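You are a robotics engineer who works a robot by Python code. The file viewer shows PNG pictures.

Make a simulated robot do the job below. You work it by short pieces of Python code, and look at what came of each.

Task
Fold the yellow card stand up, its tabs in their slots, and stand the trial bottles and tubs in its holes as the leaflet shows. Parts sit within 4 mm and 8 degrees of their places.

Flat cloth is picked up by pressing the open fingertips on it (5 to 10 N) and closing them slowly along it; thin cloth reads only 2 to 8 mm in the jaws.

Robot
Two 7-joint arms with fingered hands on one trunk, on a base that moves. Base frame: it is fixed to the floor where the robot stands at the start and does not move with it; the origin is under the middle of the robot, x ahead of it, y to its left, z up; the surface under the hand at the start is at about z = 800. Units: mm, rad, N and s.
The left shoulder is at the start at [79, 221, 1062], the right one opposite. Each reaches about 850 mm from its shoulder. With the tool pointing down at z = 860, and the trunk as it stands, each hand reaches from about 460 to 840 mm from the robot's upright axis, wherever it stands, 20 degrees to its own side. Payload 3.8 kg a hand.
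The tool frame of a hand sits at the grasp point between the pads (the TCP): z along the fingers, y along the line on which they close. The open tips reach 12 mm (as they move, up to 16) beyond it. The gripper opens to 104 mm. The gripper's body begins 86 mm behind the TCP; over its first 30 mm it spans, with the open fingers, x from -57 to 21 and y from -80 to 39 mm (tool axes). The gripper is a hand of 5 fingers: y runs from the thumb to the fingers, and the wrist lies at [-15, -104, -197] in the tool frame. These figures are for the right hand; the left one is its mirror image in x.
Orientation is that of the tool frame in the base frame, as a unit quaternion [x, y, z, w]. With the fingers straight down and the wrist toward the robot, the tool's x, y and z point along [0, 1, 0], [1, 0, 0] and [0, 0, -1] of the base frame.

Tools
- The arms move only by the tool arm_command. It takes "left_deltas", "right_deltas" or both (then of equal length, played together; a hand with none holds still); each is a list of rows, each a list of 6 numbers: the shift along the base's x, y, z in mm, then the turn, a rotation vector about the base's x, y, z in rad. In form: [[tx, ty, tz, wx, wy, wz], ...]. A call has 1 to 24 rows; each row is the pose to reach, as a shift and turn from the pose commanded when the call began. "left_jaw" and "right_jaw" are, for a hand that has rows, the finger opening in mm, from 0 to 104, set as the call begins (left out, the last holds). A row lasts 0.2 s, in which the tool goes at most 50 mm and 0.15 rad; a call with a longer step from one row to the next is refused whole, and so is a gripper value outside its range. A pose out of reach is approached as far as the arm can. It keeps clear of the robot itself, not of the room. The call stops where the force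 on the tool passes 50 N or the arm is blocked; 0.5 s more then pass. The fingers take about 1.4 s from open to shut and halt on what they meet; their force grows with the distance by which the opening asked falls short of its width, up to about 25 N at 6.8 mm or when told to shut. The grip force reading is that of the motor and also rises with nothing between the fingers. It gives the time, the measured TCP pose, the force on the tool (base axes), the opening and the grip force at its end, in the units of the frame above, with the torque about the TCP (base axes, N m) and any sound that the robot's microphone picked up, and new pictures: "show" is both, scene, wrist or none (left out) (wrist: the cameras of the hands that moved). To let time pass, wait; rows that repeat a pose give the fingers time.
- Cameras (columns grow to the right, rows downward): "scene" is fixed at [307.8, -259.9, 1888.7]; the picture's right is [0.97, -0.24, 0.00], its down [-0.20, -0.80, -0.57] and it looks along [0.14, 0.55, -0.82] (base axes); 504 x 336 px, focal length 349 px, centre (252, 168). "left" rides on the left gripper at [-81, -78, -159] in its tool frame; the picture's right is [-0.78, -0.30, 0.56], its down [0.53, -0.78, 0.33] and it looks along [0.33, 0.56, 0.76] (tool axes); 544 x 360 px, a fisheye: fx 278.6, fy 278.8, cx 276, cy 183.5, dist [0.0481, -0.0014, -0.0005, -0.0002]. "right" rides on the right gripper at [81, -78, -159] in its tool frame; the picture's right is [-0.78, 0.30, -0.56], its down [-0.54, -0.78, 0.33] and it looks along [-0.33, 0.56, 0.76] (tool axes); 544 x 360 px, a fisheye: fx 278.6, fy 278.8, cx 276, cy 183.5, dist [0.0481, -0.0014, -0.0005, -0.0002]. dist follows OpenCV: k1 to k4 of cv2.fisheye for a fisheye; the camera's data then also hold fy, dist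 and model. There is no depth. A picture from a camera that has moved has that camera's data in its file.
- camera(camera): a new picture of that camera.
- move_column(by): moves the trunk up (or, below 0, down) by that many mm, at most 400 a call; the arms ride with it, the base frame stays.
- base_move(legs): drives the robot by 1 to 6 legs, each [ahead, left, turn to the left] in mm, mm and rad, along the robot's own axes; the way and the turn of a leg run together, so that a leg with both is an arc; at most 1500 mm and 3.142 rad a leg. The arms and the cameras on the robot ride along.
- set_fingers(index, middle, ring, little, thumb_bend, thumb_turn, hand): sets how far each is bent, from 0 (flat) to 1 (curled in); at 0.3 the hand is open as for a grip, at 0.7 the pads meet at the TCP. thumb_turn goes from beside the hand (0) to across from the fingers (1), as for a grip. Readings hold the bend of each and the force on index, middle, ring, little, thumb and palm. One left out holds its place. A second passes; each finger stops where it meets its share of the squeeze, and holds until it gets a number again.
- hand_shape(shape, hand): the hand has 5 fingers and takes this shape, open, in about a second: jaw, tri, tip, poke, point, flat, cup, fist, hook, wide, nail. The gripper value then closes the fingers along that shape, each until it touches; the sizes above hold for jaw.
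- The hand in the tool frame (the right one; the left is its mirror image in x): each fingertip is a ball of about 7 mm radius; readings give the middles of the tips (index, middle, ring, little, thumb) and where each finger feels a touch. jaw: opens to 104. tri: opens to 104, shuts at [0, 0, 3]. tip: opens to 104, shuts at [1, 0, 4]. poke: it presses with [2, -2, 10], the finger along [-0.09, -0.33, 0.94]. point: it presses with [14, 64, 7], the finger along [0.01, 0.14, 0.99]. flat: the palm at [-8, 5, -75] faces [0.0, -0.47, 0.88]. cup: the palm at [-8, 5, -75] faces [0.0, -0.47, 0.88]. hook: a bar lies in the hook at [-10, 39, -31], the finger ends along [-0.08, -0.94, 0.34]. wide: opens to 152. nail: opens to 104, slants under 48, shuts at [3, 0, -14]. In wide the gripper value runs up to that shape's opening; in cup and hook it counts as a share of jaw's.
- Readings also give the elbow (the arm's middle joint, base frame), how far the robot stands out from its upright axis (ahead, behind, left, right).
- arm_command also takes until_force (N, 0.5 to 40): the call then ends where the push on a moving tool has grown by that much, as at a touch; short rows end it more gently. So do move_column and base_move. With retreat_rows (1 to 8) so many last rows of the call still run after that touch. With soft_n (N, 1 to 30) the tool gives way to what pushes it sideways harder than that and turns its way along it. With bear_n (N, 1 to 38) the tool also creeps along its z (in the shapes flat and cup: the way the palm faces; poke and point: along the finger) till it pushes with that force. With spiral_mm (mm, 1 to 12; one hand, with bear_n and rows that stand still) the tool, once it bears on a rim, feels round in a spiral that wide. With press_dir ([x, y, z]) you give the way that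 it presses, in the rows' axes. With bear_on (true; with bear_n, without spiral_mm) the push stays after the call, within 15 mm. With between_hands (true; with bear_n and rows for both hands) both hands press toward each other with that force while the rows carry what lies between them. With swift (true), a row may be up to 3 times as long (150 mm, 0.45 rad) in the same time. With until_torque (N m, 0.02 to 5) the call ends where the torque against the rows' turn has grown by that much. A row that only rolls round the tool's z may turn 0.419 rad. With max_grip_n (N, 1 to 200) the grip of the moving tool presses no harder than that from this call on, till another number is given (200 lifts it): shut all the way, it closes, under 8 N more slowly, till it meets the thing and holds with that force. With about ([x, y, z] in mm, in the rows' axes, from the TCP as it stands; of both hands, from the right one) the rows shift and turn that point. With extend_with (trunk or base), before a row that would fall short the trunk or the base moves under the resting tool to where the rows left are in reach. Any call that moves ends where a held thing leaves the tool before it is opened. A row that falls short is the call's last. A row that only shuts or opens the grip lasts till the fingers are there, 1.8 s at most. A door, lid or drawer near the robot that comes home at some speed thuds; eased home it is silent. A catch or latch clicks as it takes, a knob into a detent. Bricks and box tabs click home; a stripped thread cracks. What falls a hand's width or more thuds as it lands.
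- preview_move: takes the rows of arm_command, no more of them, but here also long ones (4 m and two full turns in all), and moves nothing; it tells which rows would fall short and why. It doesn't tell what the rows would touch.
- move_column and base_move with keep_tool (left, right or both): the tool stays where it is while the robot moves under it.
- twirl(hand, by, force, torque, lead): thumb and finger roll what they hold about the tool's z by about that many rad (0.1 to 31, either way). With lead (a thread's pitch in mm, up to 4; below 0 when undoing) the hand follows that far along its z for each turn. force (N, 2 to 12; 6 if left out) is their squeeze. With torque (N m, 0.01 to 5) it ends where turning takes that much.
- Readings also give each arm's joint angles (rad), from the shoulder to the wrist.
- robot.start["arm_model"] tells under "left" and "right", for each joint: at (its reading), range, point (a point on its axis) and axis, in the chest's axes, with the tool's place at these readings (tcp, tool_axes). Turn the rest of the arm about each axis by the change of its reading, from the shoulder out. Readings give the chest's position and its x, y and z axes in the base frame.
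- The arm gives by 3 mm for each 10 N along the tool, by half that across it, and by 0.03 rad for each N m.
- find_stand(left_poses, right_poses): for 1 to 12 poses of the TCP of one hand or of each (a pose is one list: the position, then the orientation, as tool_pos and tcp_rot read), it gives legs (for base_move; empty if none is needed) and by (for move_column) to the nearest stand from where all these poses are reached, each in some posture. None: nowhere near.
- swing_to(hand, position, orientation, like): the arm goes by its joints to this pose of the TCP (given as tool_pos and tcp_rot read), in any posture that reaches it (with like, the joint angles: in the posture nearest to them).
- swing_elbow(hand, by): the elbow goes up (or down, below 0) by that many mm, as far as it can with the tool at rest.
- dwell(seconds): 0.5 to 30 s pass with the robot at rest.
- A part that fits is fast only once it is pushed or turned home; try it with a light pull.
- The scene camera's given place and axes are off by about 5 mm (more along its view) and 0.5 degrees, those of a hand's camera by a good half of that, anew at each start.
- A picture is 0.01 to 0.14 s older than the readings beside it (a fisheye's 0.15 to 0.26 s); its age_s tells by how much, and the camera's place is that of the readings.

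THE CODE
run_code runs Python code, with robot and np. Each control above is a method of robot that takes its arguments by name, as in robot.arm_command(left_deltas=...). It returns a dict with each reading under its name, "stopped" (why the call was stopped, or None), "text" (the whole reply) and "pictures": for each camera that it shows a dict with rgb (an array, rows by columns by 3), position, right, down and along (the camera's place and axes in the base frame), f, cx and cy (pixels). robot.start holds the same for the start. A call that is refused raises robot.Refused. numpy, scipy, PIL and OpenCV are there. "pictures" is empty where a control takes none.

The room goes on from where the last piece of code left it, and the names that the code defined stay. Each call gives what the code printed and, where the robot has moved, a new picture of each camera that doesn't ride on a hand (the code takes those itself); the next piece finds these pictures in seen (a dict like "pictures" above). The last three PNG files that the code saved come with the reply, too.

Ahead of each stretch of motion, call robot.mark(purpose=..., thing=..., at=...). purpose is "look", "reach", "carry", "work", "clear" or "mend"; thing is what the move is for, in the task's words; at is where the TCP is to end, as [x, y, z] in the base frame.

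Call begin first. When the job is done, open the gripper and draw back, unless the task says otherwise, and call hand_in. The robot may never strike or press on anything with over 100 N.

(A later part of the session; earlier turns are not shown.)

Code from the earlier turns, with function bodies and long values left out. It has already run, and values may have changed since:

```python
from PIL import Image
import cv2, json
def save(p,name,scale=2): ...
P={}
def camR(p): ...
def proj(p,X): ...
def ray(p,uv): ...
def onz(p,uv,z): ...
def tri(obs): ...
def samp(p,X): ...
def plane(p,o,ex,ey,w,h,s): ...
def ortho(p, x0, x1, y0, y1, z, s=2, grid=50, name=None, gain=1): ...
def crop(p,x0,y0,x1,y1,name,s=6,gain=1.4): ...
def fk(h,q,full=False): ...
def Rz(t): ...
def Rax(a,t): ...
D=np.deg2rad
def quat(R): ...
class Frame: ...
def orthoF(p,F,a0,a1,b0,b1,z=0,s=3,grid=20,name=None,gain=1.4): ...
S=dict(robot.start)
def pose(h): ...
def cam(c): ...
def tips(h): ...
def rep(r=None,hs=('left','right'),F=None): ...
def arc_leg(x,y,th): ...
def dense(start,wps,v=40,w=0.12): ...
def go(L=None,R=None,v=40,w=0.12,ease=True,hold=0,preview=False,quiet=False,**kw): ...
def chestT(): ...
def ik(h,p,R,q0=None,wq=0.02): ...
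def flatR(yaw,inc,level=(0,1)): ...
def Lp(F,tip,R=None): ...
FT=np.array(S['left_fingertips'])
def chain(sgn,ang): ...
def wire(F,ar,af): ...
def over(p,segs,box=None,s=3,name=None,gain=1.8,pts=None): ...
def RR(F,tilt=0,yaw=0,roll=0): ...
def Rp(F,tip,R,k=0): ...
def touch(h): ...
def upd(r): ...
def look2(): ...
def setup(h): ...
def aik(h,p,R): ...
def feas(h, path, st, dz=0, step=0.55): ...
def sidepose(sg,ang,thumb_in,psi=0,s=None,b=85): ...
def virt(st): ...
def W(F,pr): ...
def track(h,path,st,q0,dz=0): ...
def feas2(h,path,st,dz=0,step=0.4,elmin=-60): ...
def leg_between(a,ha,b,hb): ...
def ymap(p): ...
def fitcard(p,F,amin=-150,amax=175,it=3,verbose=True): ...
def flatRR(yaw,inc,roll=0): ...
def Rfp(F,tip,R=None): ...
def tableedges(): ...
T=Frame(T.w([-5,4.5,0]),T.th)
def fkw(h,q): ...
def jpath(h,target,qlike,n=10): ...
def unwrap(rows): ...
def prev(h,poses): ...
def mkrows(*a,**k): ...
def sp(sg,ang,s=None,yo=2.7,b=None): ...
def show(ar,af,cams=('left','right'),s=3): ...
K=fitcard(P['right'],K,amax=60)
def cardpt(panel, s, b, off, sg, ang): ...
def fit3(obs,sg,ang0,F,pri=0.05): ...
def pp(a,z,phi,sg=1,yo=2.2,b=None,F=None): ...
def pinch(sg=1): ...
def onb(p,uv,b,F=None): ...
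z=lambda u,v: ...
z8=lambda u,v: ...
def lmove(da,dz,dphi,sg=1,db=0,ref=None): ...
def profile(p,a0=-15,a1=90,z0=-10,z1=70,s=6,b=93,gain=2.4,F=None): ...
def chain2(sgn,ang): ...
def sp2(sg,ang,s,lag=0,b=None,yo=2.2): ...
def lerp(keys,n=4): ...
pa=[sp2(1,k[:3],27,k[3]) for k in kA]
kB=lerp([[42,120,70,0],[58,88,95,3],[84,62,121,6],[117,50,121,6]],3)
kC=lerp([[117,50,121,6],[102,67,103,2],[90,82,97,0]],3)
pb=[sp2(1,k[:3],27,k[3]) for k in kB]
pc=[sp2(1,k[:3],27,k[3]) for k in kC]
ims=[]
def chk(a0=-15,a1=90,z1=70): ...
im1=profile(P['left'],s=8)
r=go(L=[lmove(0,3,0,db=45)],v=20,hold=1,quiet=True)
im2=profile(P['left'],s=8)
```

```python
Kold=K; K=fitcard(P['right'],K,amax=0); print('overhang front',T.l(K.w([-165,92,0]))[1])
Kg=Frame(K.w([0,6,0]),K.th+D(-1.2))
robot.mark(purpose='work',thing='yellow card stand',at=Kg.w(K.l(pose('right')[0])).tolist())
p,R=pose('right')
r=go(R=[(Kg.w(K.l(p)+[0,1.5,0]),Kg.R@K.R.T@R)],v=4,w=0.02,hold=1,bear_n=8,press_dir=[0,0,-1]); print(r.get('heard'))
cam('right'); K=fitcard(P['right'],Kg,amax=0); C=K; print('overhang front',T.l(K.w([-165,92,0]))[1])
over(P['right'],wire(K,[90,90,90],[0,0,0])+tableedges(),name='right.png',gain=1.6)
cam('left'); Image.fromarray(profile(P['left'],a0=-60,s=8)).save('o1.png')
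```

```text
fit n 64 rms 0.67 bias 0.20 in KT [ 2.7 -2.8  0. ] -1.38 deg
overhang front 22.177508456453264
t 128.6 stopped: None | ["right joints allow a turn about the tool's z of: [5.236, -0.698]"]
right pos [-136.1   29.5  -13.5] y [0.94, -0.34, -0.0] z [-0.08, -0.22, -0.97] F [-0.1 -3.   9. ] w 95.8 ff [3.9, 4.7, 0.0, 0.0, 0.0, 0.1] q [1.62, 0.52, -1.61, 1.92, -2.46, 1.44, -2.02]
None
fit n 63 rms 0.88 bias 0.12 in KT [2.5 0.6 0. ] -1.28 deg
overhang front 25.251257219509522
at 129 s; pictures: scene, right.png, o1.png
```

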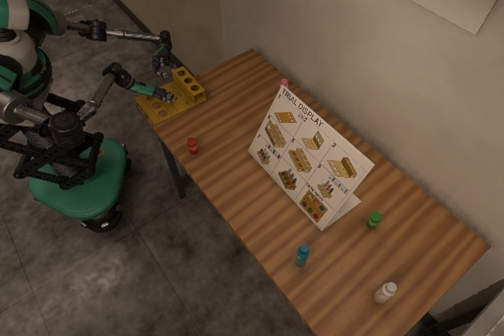

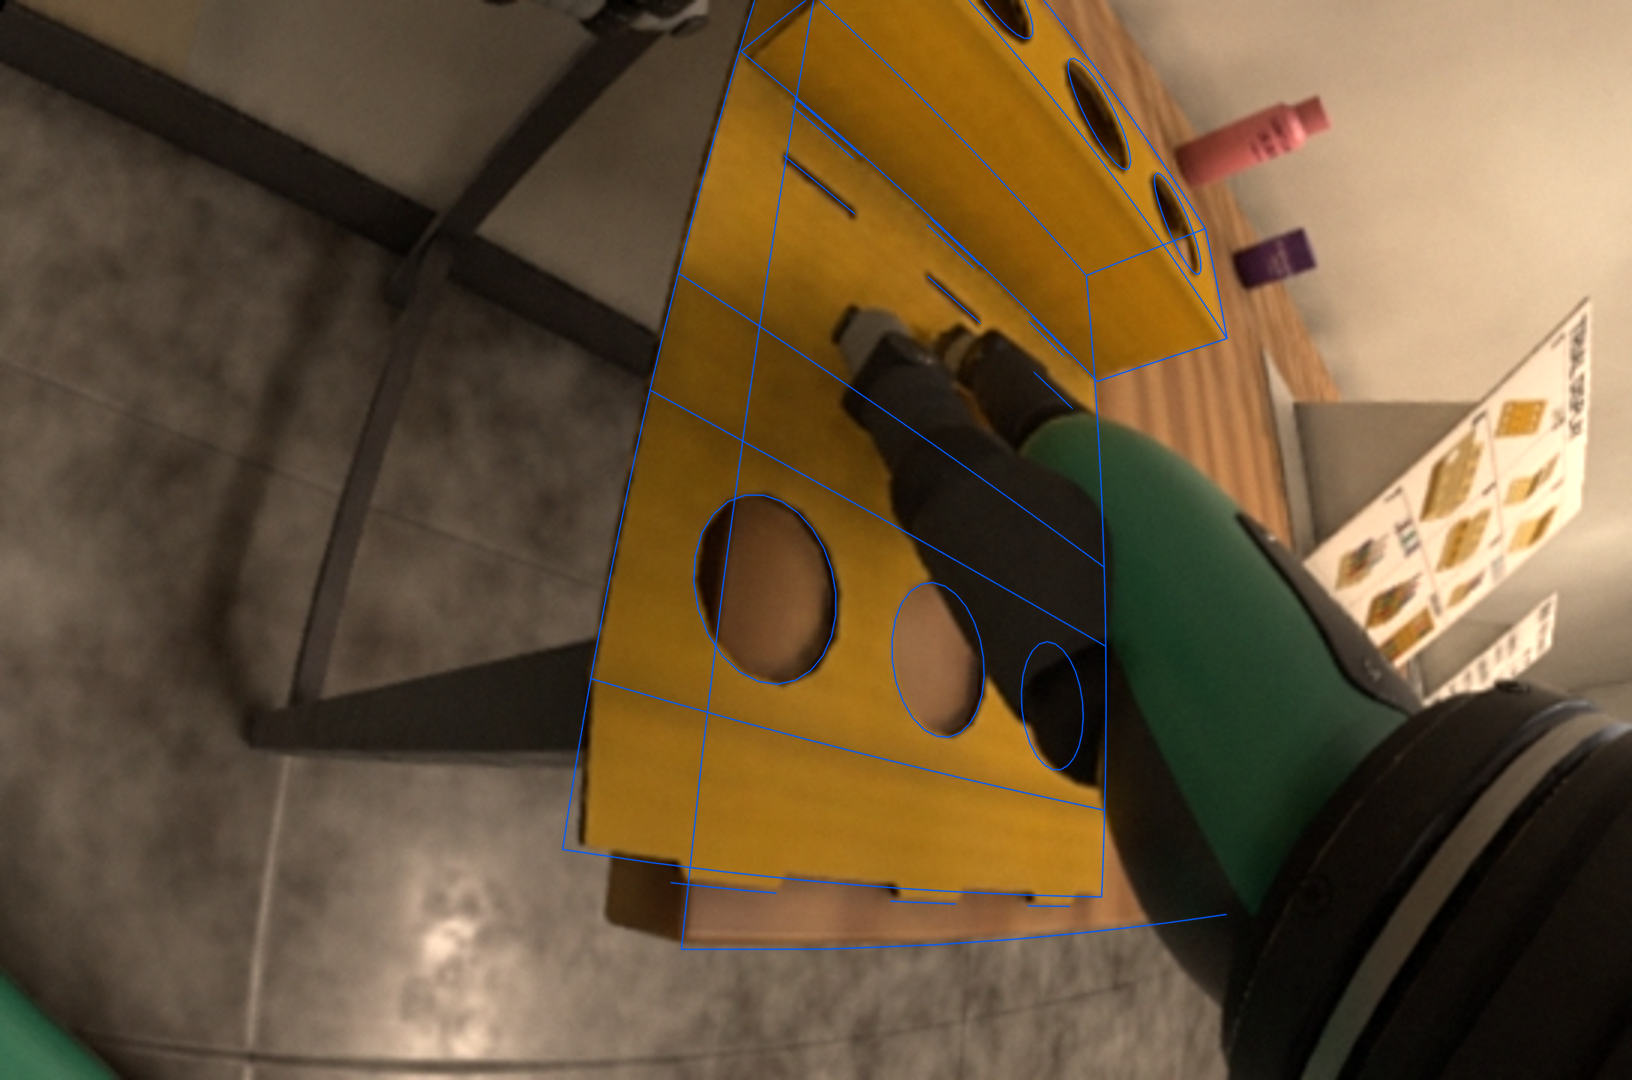

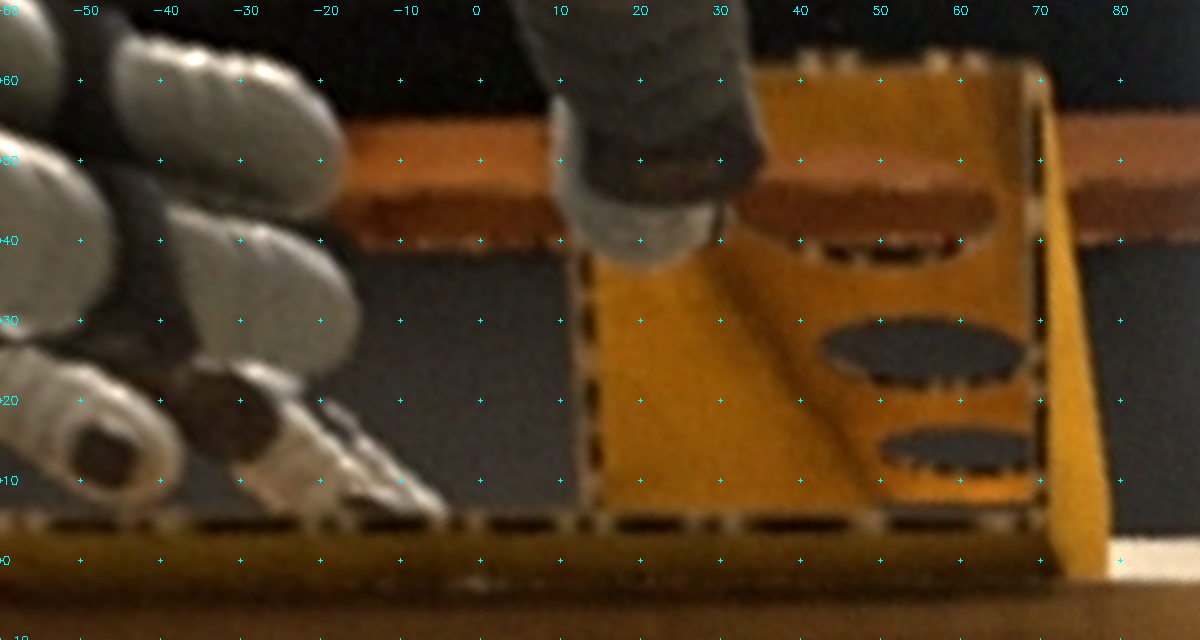

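```python
def flat0(yaw,inc,roll=0):
    yaw,inc=D(yaw),D(inc); f=np.array([0,.88,.47]); f/=np.linalg.norm(f); n=np.array([0,-f[2],f[1]]); Tm=np.c_[f,n,np.cross(f,n)]
    fw=np.array([np.cos(inc)*np.cos(yaw),np.cos(inc)*np.sin(yaw),-np.sin(inc)]); nw=np.array([-np.sin(inc)*np.cos(yaw),-np.sin(inc)*np.sin(yaw),-np.cos(inc)])
    return Rax(fw,D(roll))@np.c_[fw,nw,np.cross(fw,nw)]@Tm.T
FTR=FT*[-1,1,1]; RT=flat0(-22,42,0); print((FTR-FTR[1])@RT.T+[24,-29,64.5],'cam',RT@(np.array([81,-78,-159])-FTR[1])+[24,-29,64.5])
KL=Frame(K.w([2.5,0,0]),K.th); BP=82
p,R=pose('right')
wR=[(p+K.R@[-6,0,30],R),Rfp(K,[-12,-29,85],flat0(-22,38,-6)),Rfp(K,[24,-29,76],RT)]
print(prev('right',wR))
wL=[pp(-20,25,295,b=150),pp(-100,10,330,b=155),sp2(-1,[0,0,0],12.5,b=135,yo=0)]
kF=lerp([[0,0,0,0],[40,40,40,6],[62,66,62,10],[78,84,78,10],[90,90,90,10]],4)
pF=[sp2(-1,k[:3],12.5,k[3]) for k in kF]
print(prev('left',wL+[sp2(-1,[0,0,0],12.5,yo=0)]+pF))
x,y,hd=S['robot x, y, heading']; st=np.r_[K.l([x,y,800])[:2],np.rad2deg(hd-K.th)]; print(st)
o=track('left',[(K.l(p_),K.R.T@R_) for p_,R_ in wL+pF],st,S['left_joint angles']); print(o.round(2)[[0,1,2,4,8,12,16,18]].tolist())
```

```text
[[ 21.1  -3.3  69.2]
 [ 24.  -29.   64.5]
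 [  8.  -47.2  70.8]
 [-19.5 -58.8  85.9]
 [  5.2  35.  102.9]] cam [-76.3 110.3 244.2]
every row is in reach
every row is in reach
[-567.1  337.4  -33.8]
[[0.71, 0.83, -0.49, 1.5, -0.93, 1.33, -0.26, -166.53, 583.16, 88.46], [0.4, 1.07, -0.45, 2.06, -1.32, 0.87, -0.38, -196.43, 655.71, 116.84], [0.22, 0.98, -0.47, 2.36, -2.21, 0.76, -0.14, -228.38, 659.95, 88.7], [0.52, 0.64, -0.38, 1.93, -1.31, 1.17, 0.09, -209.44, 562.45, 37.71], [0.47, 0.41, -0.3, 1.5, -0.42, 1.06, 0.85, -243.95, 516.92, 4.24], [0.3, 0.4, -0.34, 1.67, 0.1, 0.45, 1.23, -283.2, 540.66, -7.92], [0.17, 0.17, -0.15, 1.85, 1.03, -0.19, 0.65, -346.15, 509.93, -27.36], [0.15, -0.09, 0.02, 1.91, 0.77, -0.52, 0.87, -389.96, 452.27, -29.72]]
at 129 s; pictures: scene
```

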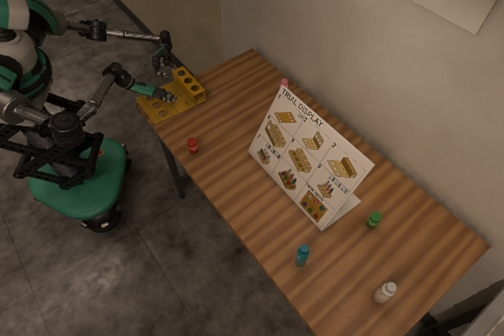

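```python
robot.mark(purpose='reach',thing='yellow card stand',at=sp2(-1,[0,0,0],12.5,yo=0)[0].tolist())
r=go(L=wL,R=wR,v=35,w=0.13,left_jaw=30); print(r.get('heard'))
print(K.l(tips('right')),K.l(tips('left'))[[0,1,4]])
cam('right'); cam('left')
over(P['right'],wire(K,[90,90,90],[0,0,0])+tableedges(),name='right.png',gain=1.6,pts=tips('right'))
over(P['left'],wire(K,[90,90,90],[0,0,0])+tableedges(),name='left.png',gain=1.6,pts=tips('left')[[0,1,4]])
```

```text
t 132.3 stopped: None | ["left joints allow a turn about the tool's z of: [0.524, -4.887]", "right joints allow a turn about the tool's z of: [1.571, -0.524]"]
left pos [-159.7  139.1    4.2] y [-0.0, -0.0, -1.0] z [-0.0, -1.0, 0.0] F [-0.4  0.3 -0.4] w 30.3 ff [0.0, 0.0, 0.0, 0.2, 0.1, 0.1] q [0.39, 1.12, -0.66, 2.36, -2.22, 0.65, -0.01]
right pos [-72.8  22.   78. ] y [0.9, -0.34, -0.26] z [-0.25, 0.09, -0.96] F [-0.4 -1.2  0.5] w 0.0 ff [0.1, 0.1, 0.0, 0.0, 0.0, 0.1] q [1.73, 0.32, -1.37, 1.43, -1.96, 1.48, -2.29]
None
[[ 24.   -0.8  77. ]
 [ 23.6 -25.5  67.9]
 [  9.7 -44.1  75.5]
 [-14.5 -58.4  92.6]
 [  3.   36.  108.7]] [[-150.3  135.3  -18.5]
 [-166.6  134.9  -17.4]
 [-159.8  136.2   26.7]]
at 132 s; pictures: scene, right.png, left.png
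```

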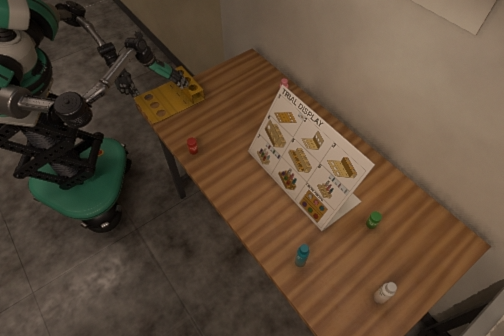

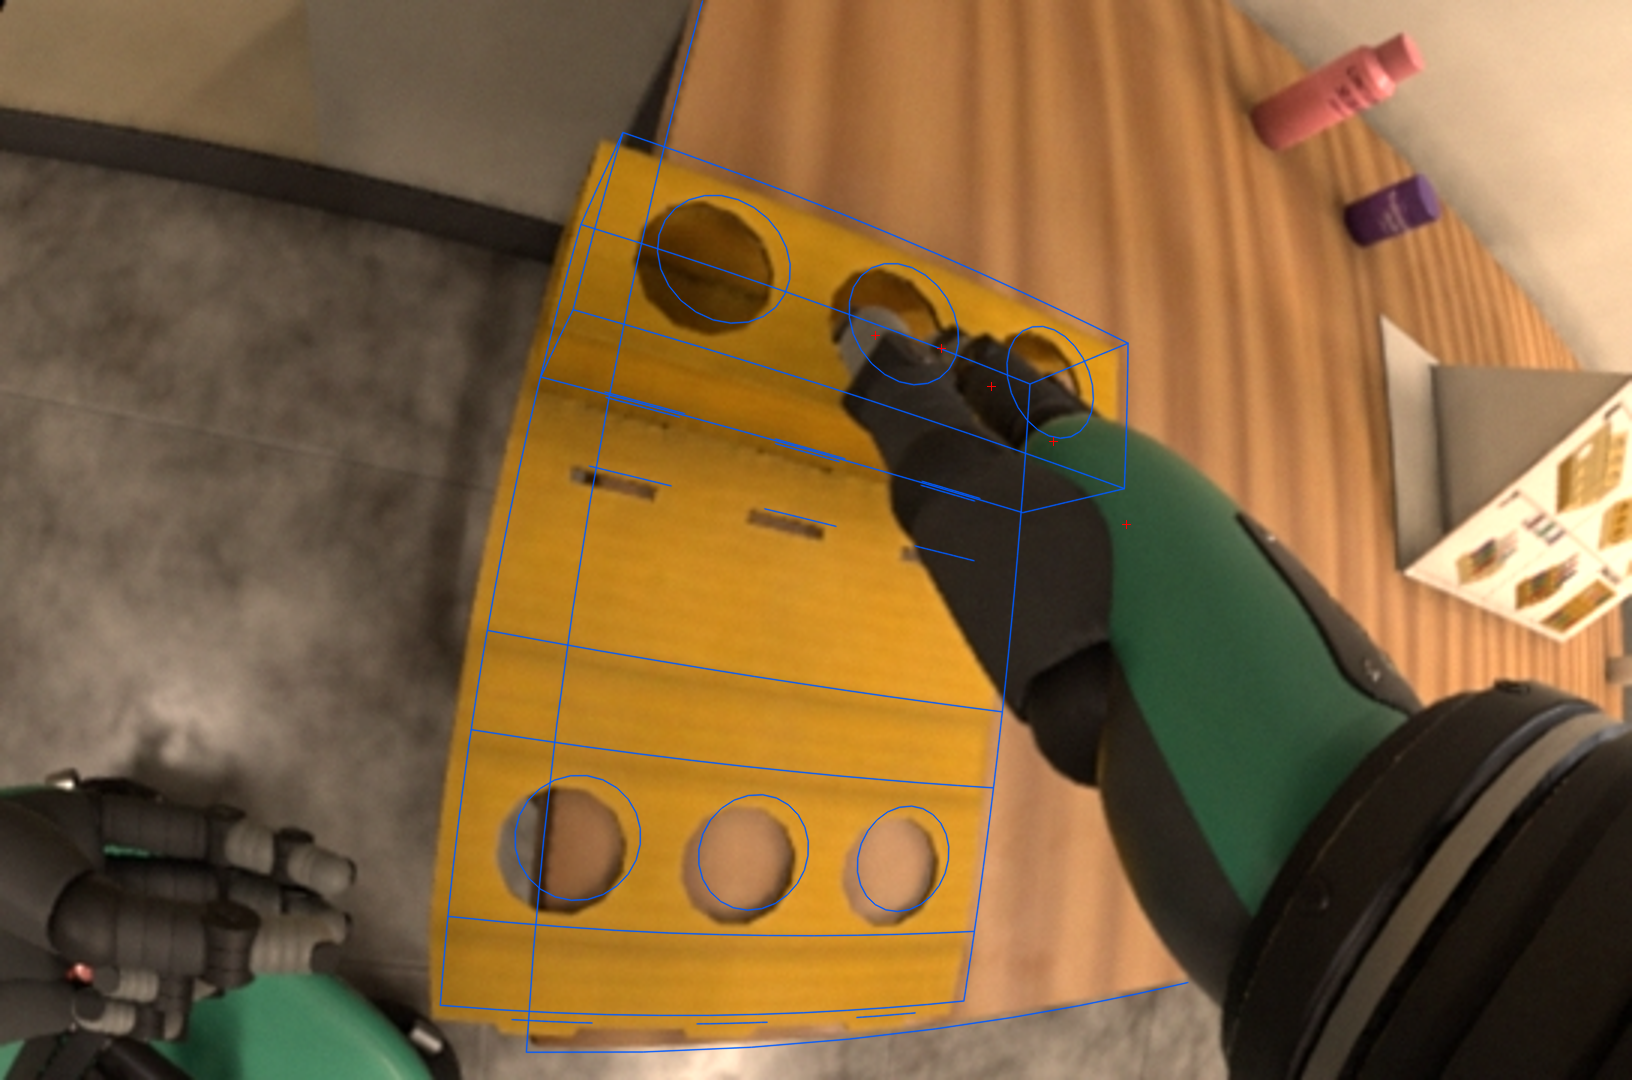

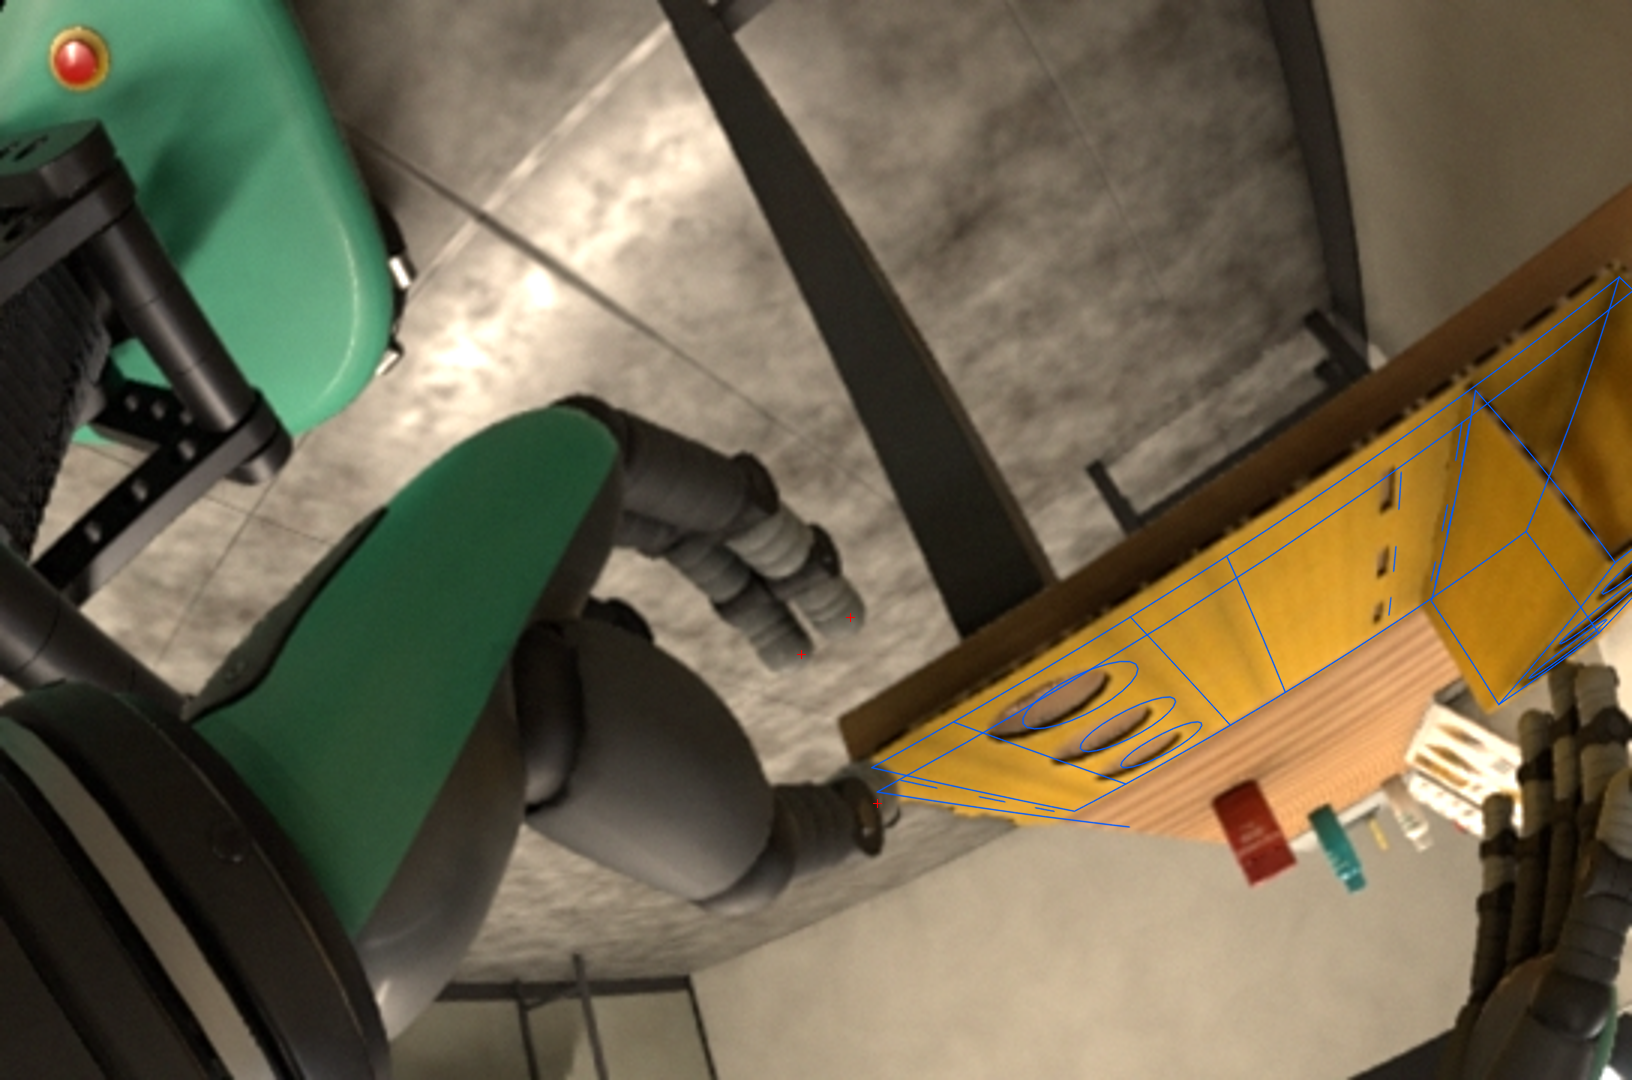

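```python
K=fitcard(P['right'],K,amax=-70,it=4); C=K
print('overhang front',T.l(K.w([-165,92,0]))[1])
a=orthoF(P['right'],K,-200,20,-110,110,z=2,s=3.6,grid=20,gain=1.6); b=orthoF(P['left'],K,-200,20,-110,110,z=2,s=3.6,grid=20,gain=1.6)
Image.fromarray(np.hstack([a,b])).save('o1.png')
print(K.l(tips('right')))
FTR=np.array(S['right_fingertips'])
robot.mark(purpose='work',thing='yellow card stand',at=Rfp(K,[22,-29,64],RT)[0].tolist())
r=go(R=[Rfp(K,[22,-29,67],RT),Rfp(K,[22,-29,58],RT)],v=3,ease=False,until_force=3,quiet=True)
r=upd(robot.arm_command(right_deltas=[[0]*6]*3,bear_n=9,bear_on=True,press_dir=[0,0,-1])); rep(r,('right',)); print(touch('right'),r.get('heard'))
```

```text
fit n 81 rms 0.55 bias -1.02 in KT [-1.2  5.8  0. ] -1.39 deg
overhang front 30.727907781731407
[[ 27.9  -5.9  77. ]
 [ 27.6 -30.5  67.9]
 [ 13.7 -49.2  75.5]
 [-10.5 -63.5  92.6]
 [  6.9  30.9 108.7]]
t 135.1 stopped: None | ["right joints allow a turn about the tool's z of: [1.571, -0.524]"]
right pos [-73.5  19.4  66. ] y [0.91, -0.36, -0.22] z [-0.2, 0.09, -0.98] F [-0.9  0.1  6.2] w 0.0 ff [0.1, 5.5, 0.0, 0.0, 0.0, 0.0] q [1.71, 0.36, -1.39, 1.51, -2.01, 1.45, -2.22]
[None, [23.4, -31.3, 56.8], None, None, None] None
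at 135 s; pictures: scene, o1.png
```

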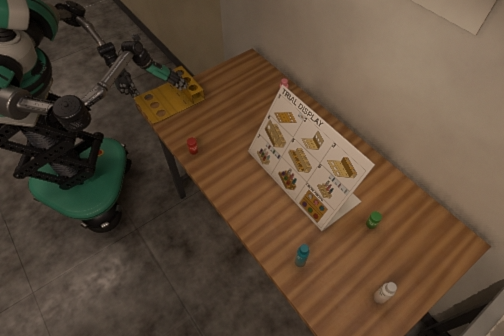

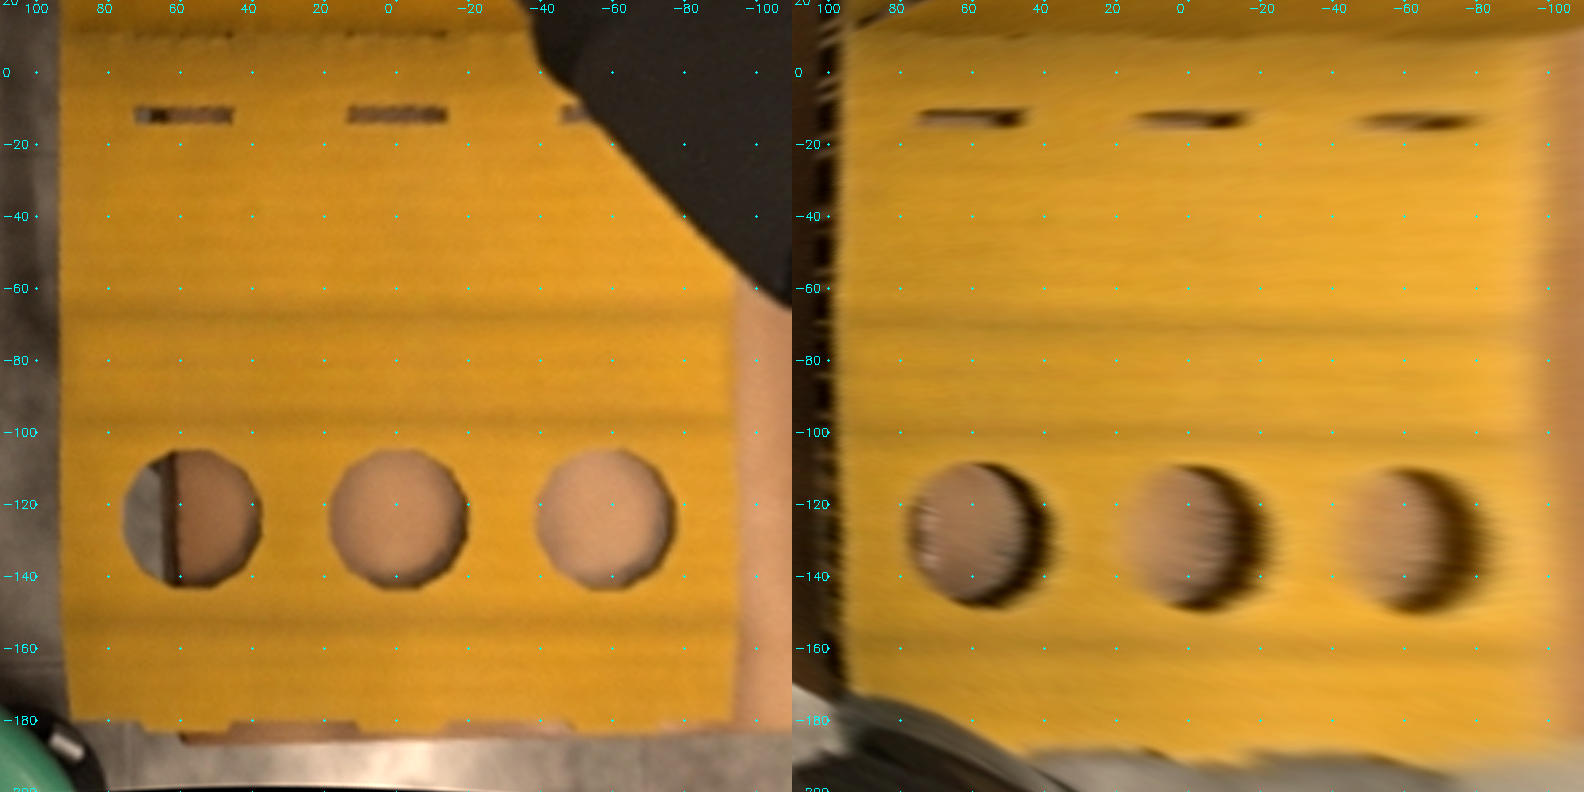

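```python
def chain2(sgn,ang):
    Ls=[55,55.3,54,3] if sgn>0 else [29.7,55.3,28,3]
    p=np.array([sgn*67.,1.]); t=0; out=[p.copy()]
    for i,l in enumerate(Ls):
        if i<3: t+=D(ang[i])
        p=p+l*np.array([sgn*np.cos(t),np.sin(t)]); out.append(p.copy())
    return np.array(out)
KL=Frame(K.w([-1,0,0]),K.th); BP=81
robot.mark(purpose='reach',thing='yellow card stand',at=sp2(-1,[0,0,0],12,yo=0)[0].tolist())
r=go(L=[sp2(-1,[0,0,0],12,yo=0)],v=18); print(K.l(tips('left'))[[0,1,4]])
cam('right'); cam('left'); rep(None,('right',))
K=fitcard(P['right'],K,amax=-70,it=3)
a=orthoF(P['right'],K,-200,-120,40,140,z=2,s=8,grid=10,gain=1.6); 
for t_ in tips('left')[[0,1,4]]:
    q=K.l(onz(P['right'],proj(P['right'],t_),802)); cv2.drawMarker(a,(int((140-q[1])*8),int((-120-q[0])*8)),(255,0,0),cv2.MARKER_CROSS,12,2)
Image.fromarray(a).save('o1.png')
over(P['left'],wire(K,[90,90,90],[0,0,0])+tableedges(),box=(170,150,420,330),s=5,name='c1.png',gain=1.6,pts=tips('left')[[0,1,4]])
```

```text
t 136.4 stopped: None | ["left joints allow a turn about the tool's z of: [0.349, -4.712]"]
left pos [-165.9   85.2    0.1] y [-0.0, -0.0, -1.0] z [-0.0, -1.0, 0.0] F [ 0.5  0.5 -0.4] w 30.3 ff [0.0, 0.0, 0.0, 0.0, 0.1, 0.0] q [0.49, 0.88, -0.74, 2.28, -2.34, 0.8, 0.01]
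[[-156.6   81.4  -22.6]
 [-172.9   81.   -21.5]
 [-165.9   82.3   22.6]]
right pos [-74.5  21.1  65.8] y [0.91, -0.37, -0.21] z [-0.2, 0.08, -0.98] F [-1.3  1.6  7.2] w 0.0 ff [0.1, 7.5, 0.1, 0.1, 0.0, 0.0] q [1.71, 0.36, -1.39, 1.52, -2.02, 1.44, -2.21]
fit n 87 rms 0.63 bias -0.86 in KT [-0.8  7.   0. ] -1.30 deg
at 136 s; pictures: scene, o1.png, c1.png
```

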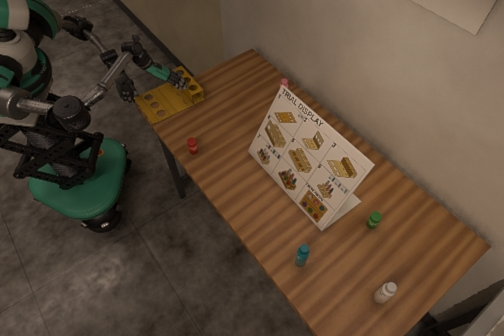

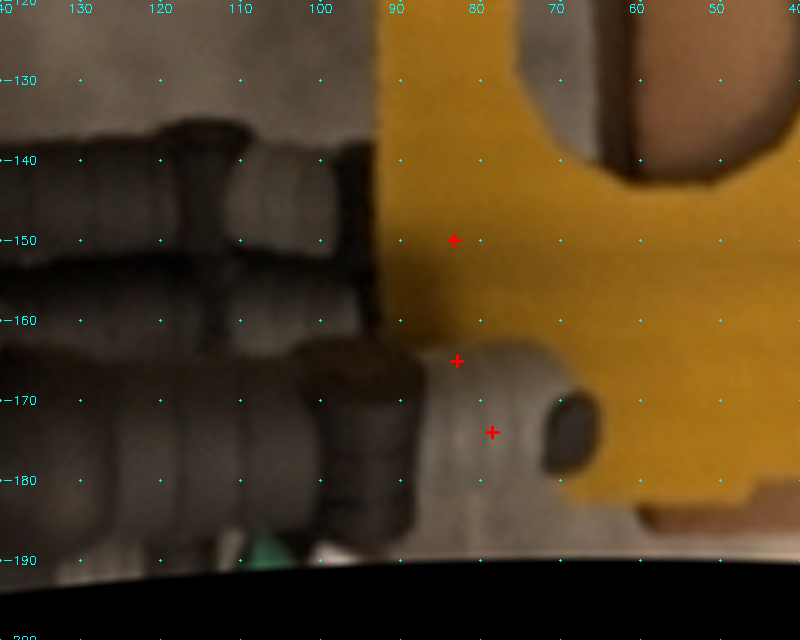

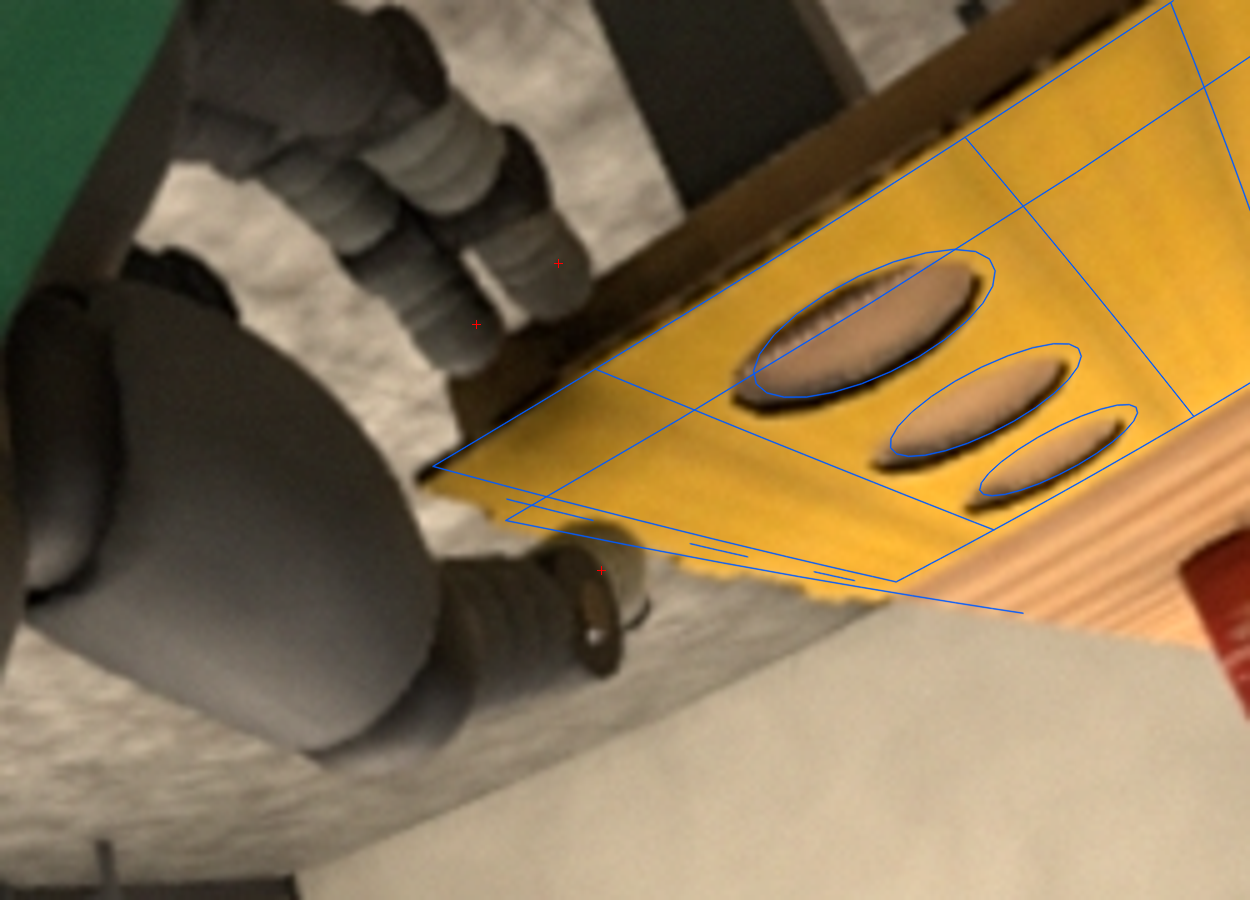

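```python
KL=K; C=K; BP=80
r=upd(robot.arm_command(left_deltas=[list(K.R@[0.5,0,1])+[0,0,0]],left_jaw=0)); pinch(-1)
SF=13
k1=lerp([[0,0,0,0],[20,22,20,3],[40,44,40,6]],4); k2=lerp([[40,44,40,6],[58,66,60,9],[72,84,78,10]],4)
for k in k2: c=chain2(-1,k[:3]); print(k,'H3',c[2],'tab',c[4])
robot.mark(purpose='work',thing='yellow card stand',at=sp2(-1,[90,90,90],SF)[0].tolist())
r=go(L=[sp2(-1,k[:3],SF,k[3]) for k in k1],v=20,w=0.12,until_force=8,quiet=True); pinch(-1); print(r['stopped'],r.get('heard'))
cam('right'); over(P['right'],wire(K,[90,90,90],[40,44,40]),name='c1.png',gain=1.6,s=2.5)
print(prev('left',[sp2(-1,k[:3],SF,k[3]) for k in k2]+[sp2(-1,[90,90,90],SF,18)]))
cam('left'); Image.fromarray(profile(P['left'],a0=-130,a1=30,z0=-10,z1=110,s=7)).save('o1.png'); print(chain2(-1,[40,44,40]))
```

```text
pinch [-165.1   80.4    3. ] phi 0.2 F [-1.   1.8  0.1] M [-0.02, 0.01, -0.03] ff [0.5, 0.9, 0.1, 0.0, 1.4, 0.1] [[-156.2, 78.8, 2.2], [-173.4, 78.3, 2.9], None, None, [-165.8, 80.2, 5.6]]
[44.5 49.5 45.   6.8] H3 [-84.3  77. ] tab [-60.9  97.3]
[49.  55.  50.   7.5] H3 [-73.1  77.1] tab [-45.2  90.7]
[53.5 60.5 55.   8.2] H3 [-62.2  75.4] tab [-31.7  81.3]
[58. 66. 60.  9.] H3 [-51.8  72. ] tab [-20.9  69.9]
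[61.5 70.5 64.5  9.2] H3 [-44.2  68.2] tab [-14.4  59.4]
[65.  75.  69.   9.5] H3 [-37.2  63.5] tab [-10.1  48.4]
[68.5 79.5 73.5  9.8] H3 [-31.   57.9] tab [-7.8 37.4]
[72. 84. 78. 10.] H3 [-25.7  51.7] tab [-7.4 26.7]
pinch [-88.1  78.9  85.9] phi 129.8 F [ 0.8  0.  -3.9] M [0.01, -0.18, -0.07] ff [3.5, 19.1, 0.1, 0.1, 23.7, 0.1] [[-90.0, 78.8, 79.5], [-83.4, 75.9, 95.8], None, None, [-85.1, 79.2, 85.5]]
None None
every row is in reach
[[-67.    1. ]
 [-89.8  20.1]
 [-95.5  75.1]
 [-79.9  98.3]
 [-78.2 100.8]]
at 144 s; pictures: scene, c1.png, o1.png
```

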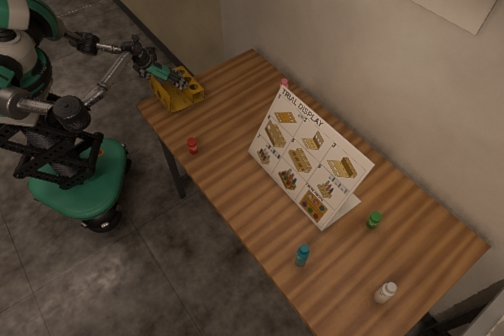

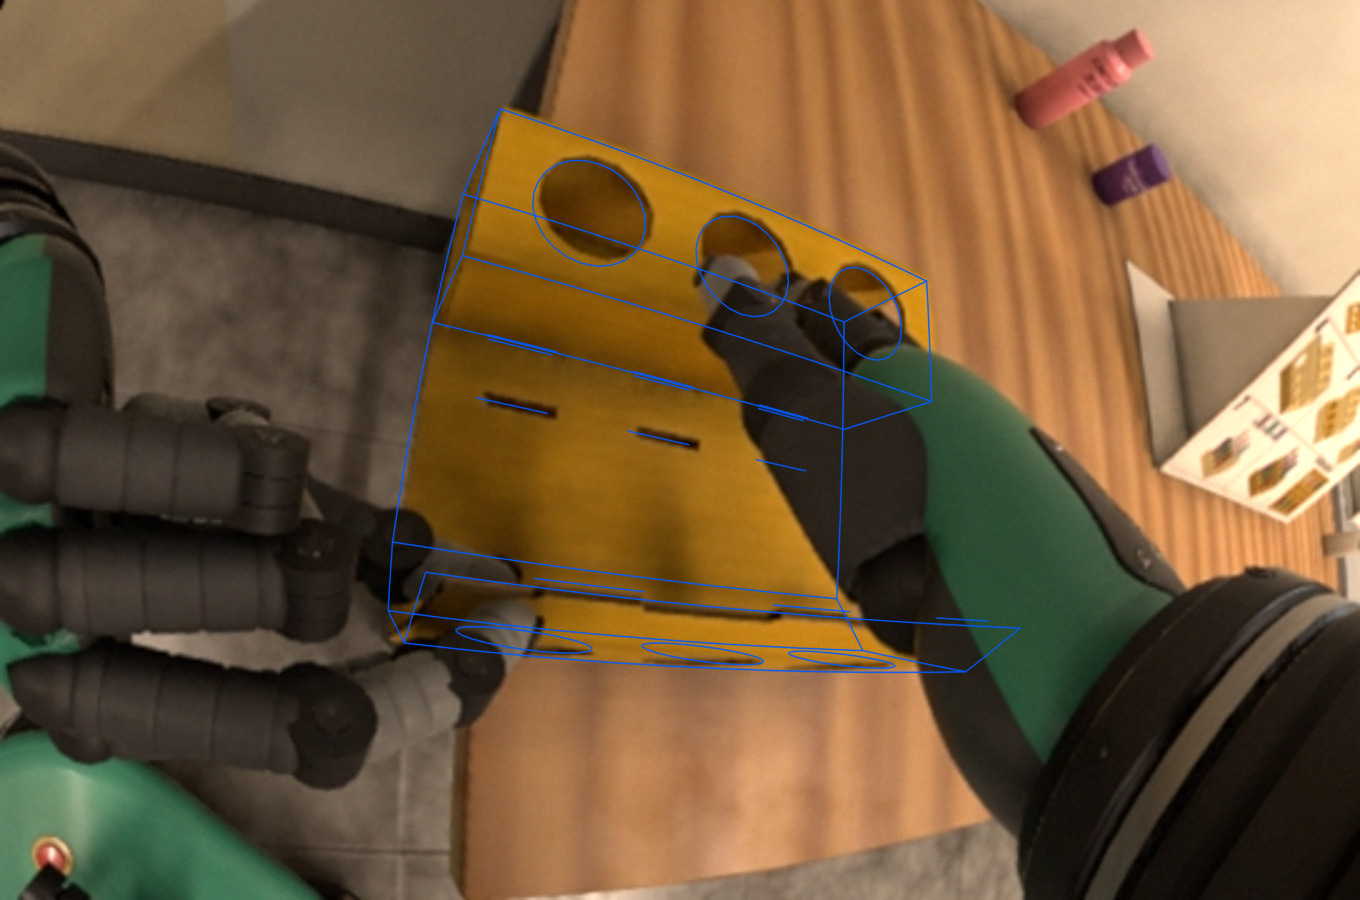

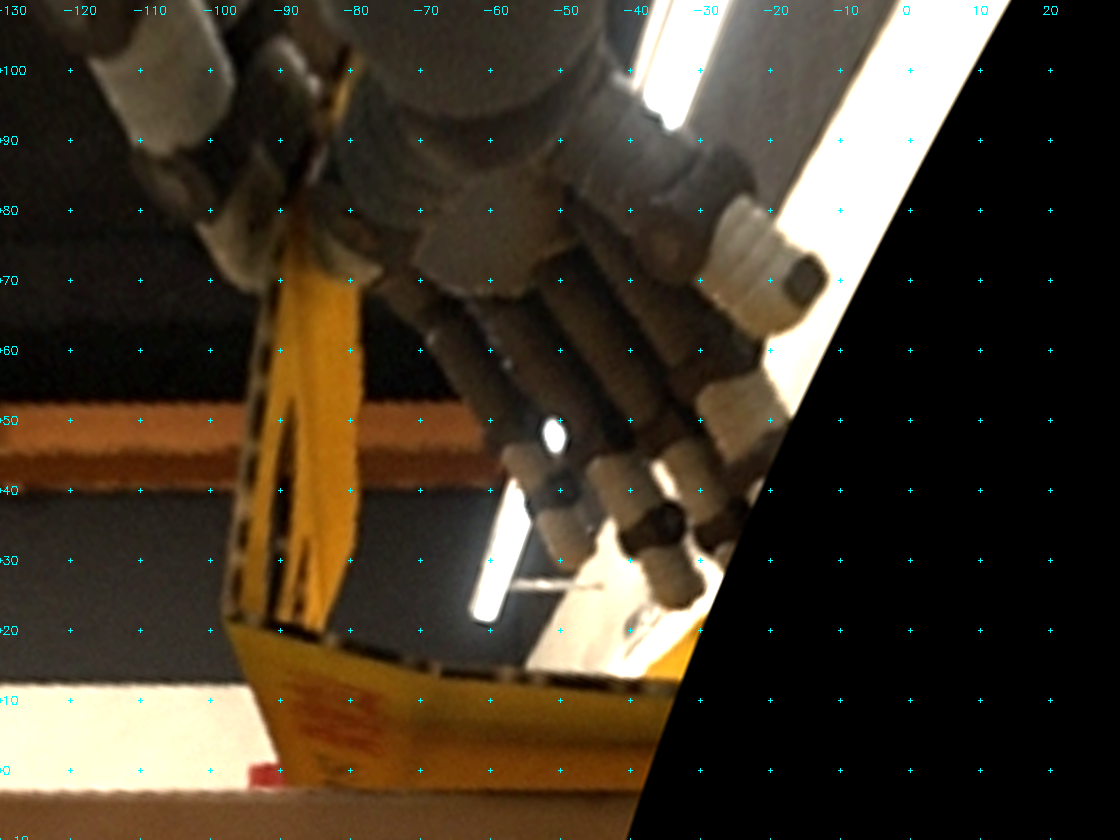

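```python
rep(None,('right',)); print(touch('right'))
robot.mark(purpose='mend',thing='yellow card stand',at=pose('right')[0].tolist())
r=upd(robot.arm_command(right_deltas=[[0]*6]*10,bear_n=20,bear_on=True,press_dir=[0,0,-1])); rep(r,('right',)); print(touch('right'),r.get('heard')); pinch(-1)
cam('right'); over(P['right'],wire(K,[90,90,90],[40,44,40]),name='c1.png',gain=1.6,s=2.5)
cam('left'); Image.fromarray(profile(P['left'],a0=-130,a1=30,z0=-10,z1=110,s=7)).save('o1.png')
```

```text
right pos [-72.4  18.9  67.8] y [0.91, -0.36, -0.2] z [-0.18, 0.08, -0.98] F [ 2.6 -0.3 10.5] w 0.0 ff [0.0, 10.5, 0.0, 0.0, 0.0, 0.1] q [1.71, 0.36, -1.39, 1.52, -2.03, 1.44, -2.21]
[None, [23.0, -31.8, 62.3], None, None, None]
t 145.9 stopped: None | ["right joints allow a turn about the tool's z of: [1.571, -0.524]"]
right pos [-71.3  20.6  62.1] y [0.91, -0.37, -0.16] z [-0.15, 0.06, -0.99] F [-0.9 -0.2 18.4] w 0.0 ff [0.0, 18.4, 0.1, 0.0, 0.0, 0.1] q [1.7, 0.38, -1.4, 1.55, -2.07, 1.41, -2.18]
[None, [24.4, -30.1, 62.2], None, None, None] None
pinch [-88.8  79.8  85.2] phi 129.6 F [ 1.2 -1.9 -4.8] M [-0.01, -0.2, -0.09] ff [2.8, 20.3, 0.1, 0.0, 25.4, 0.0] [[-91.4, 80.0, 78.3], [-85.1, 77.7, 95.5], None, None, [-86.4, 81.1, 82.8]]
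at 146 s; pictures: scene, c1.png, o1.png
```

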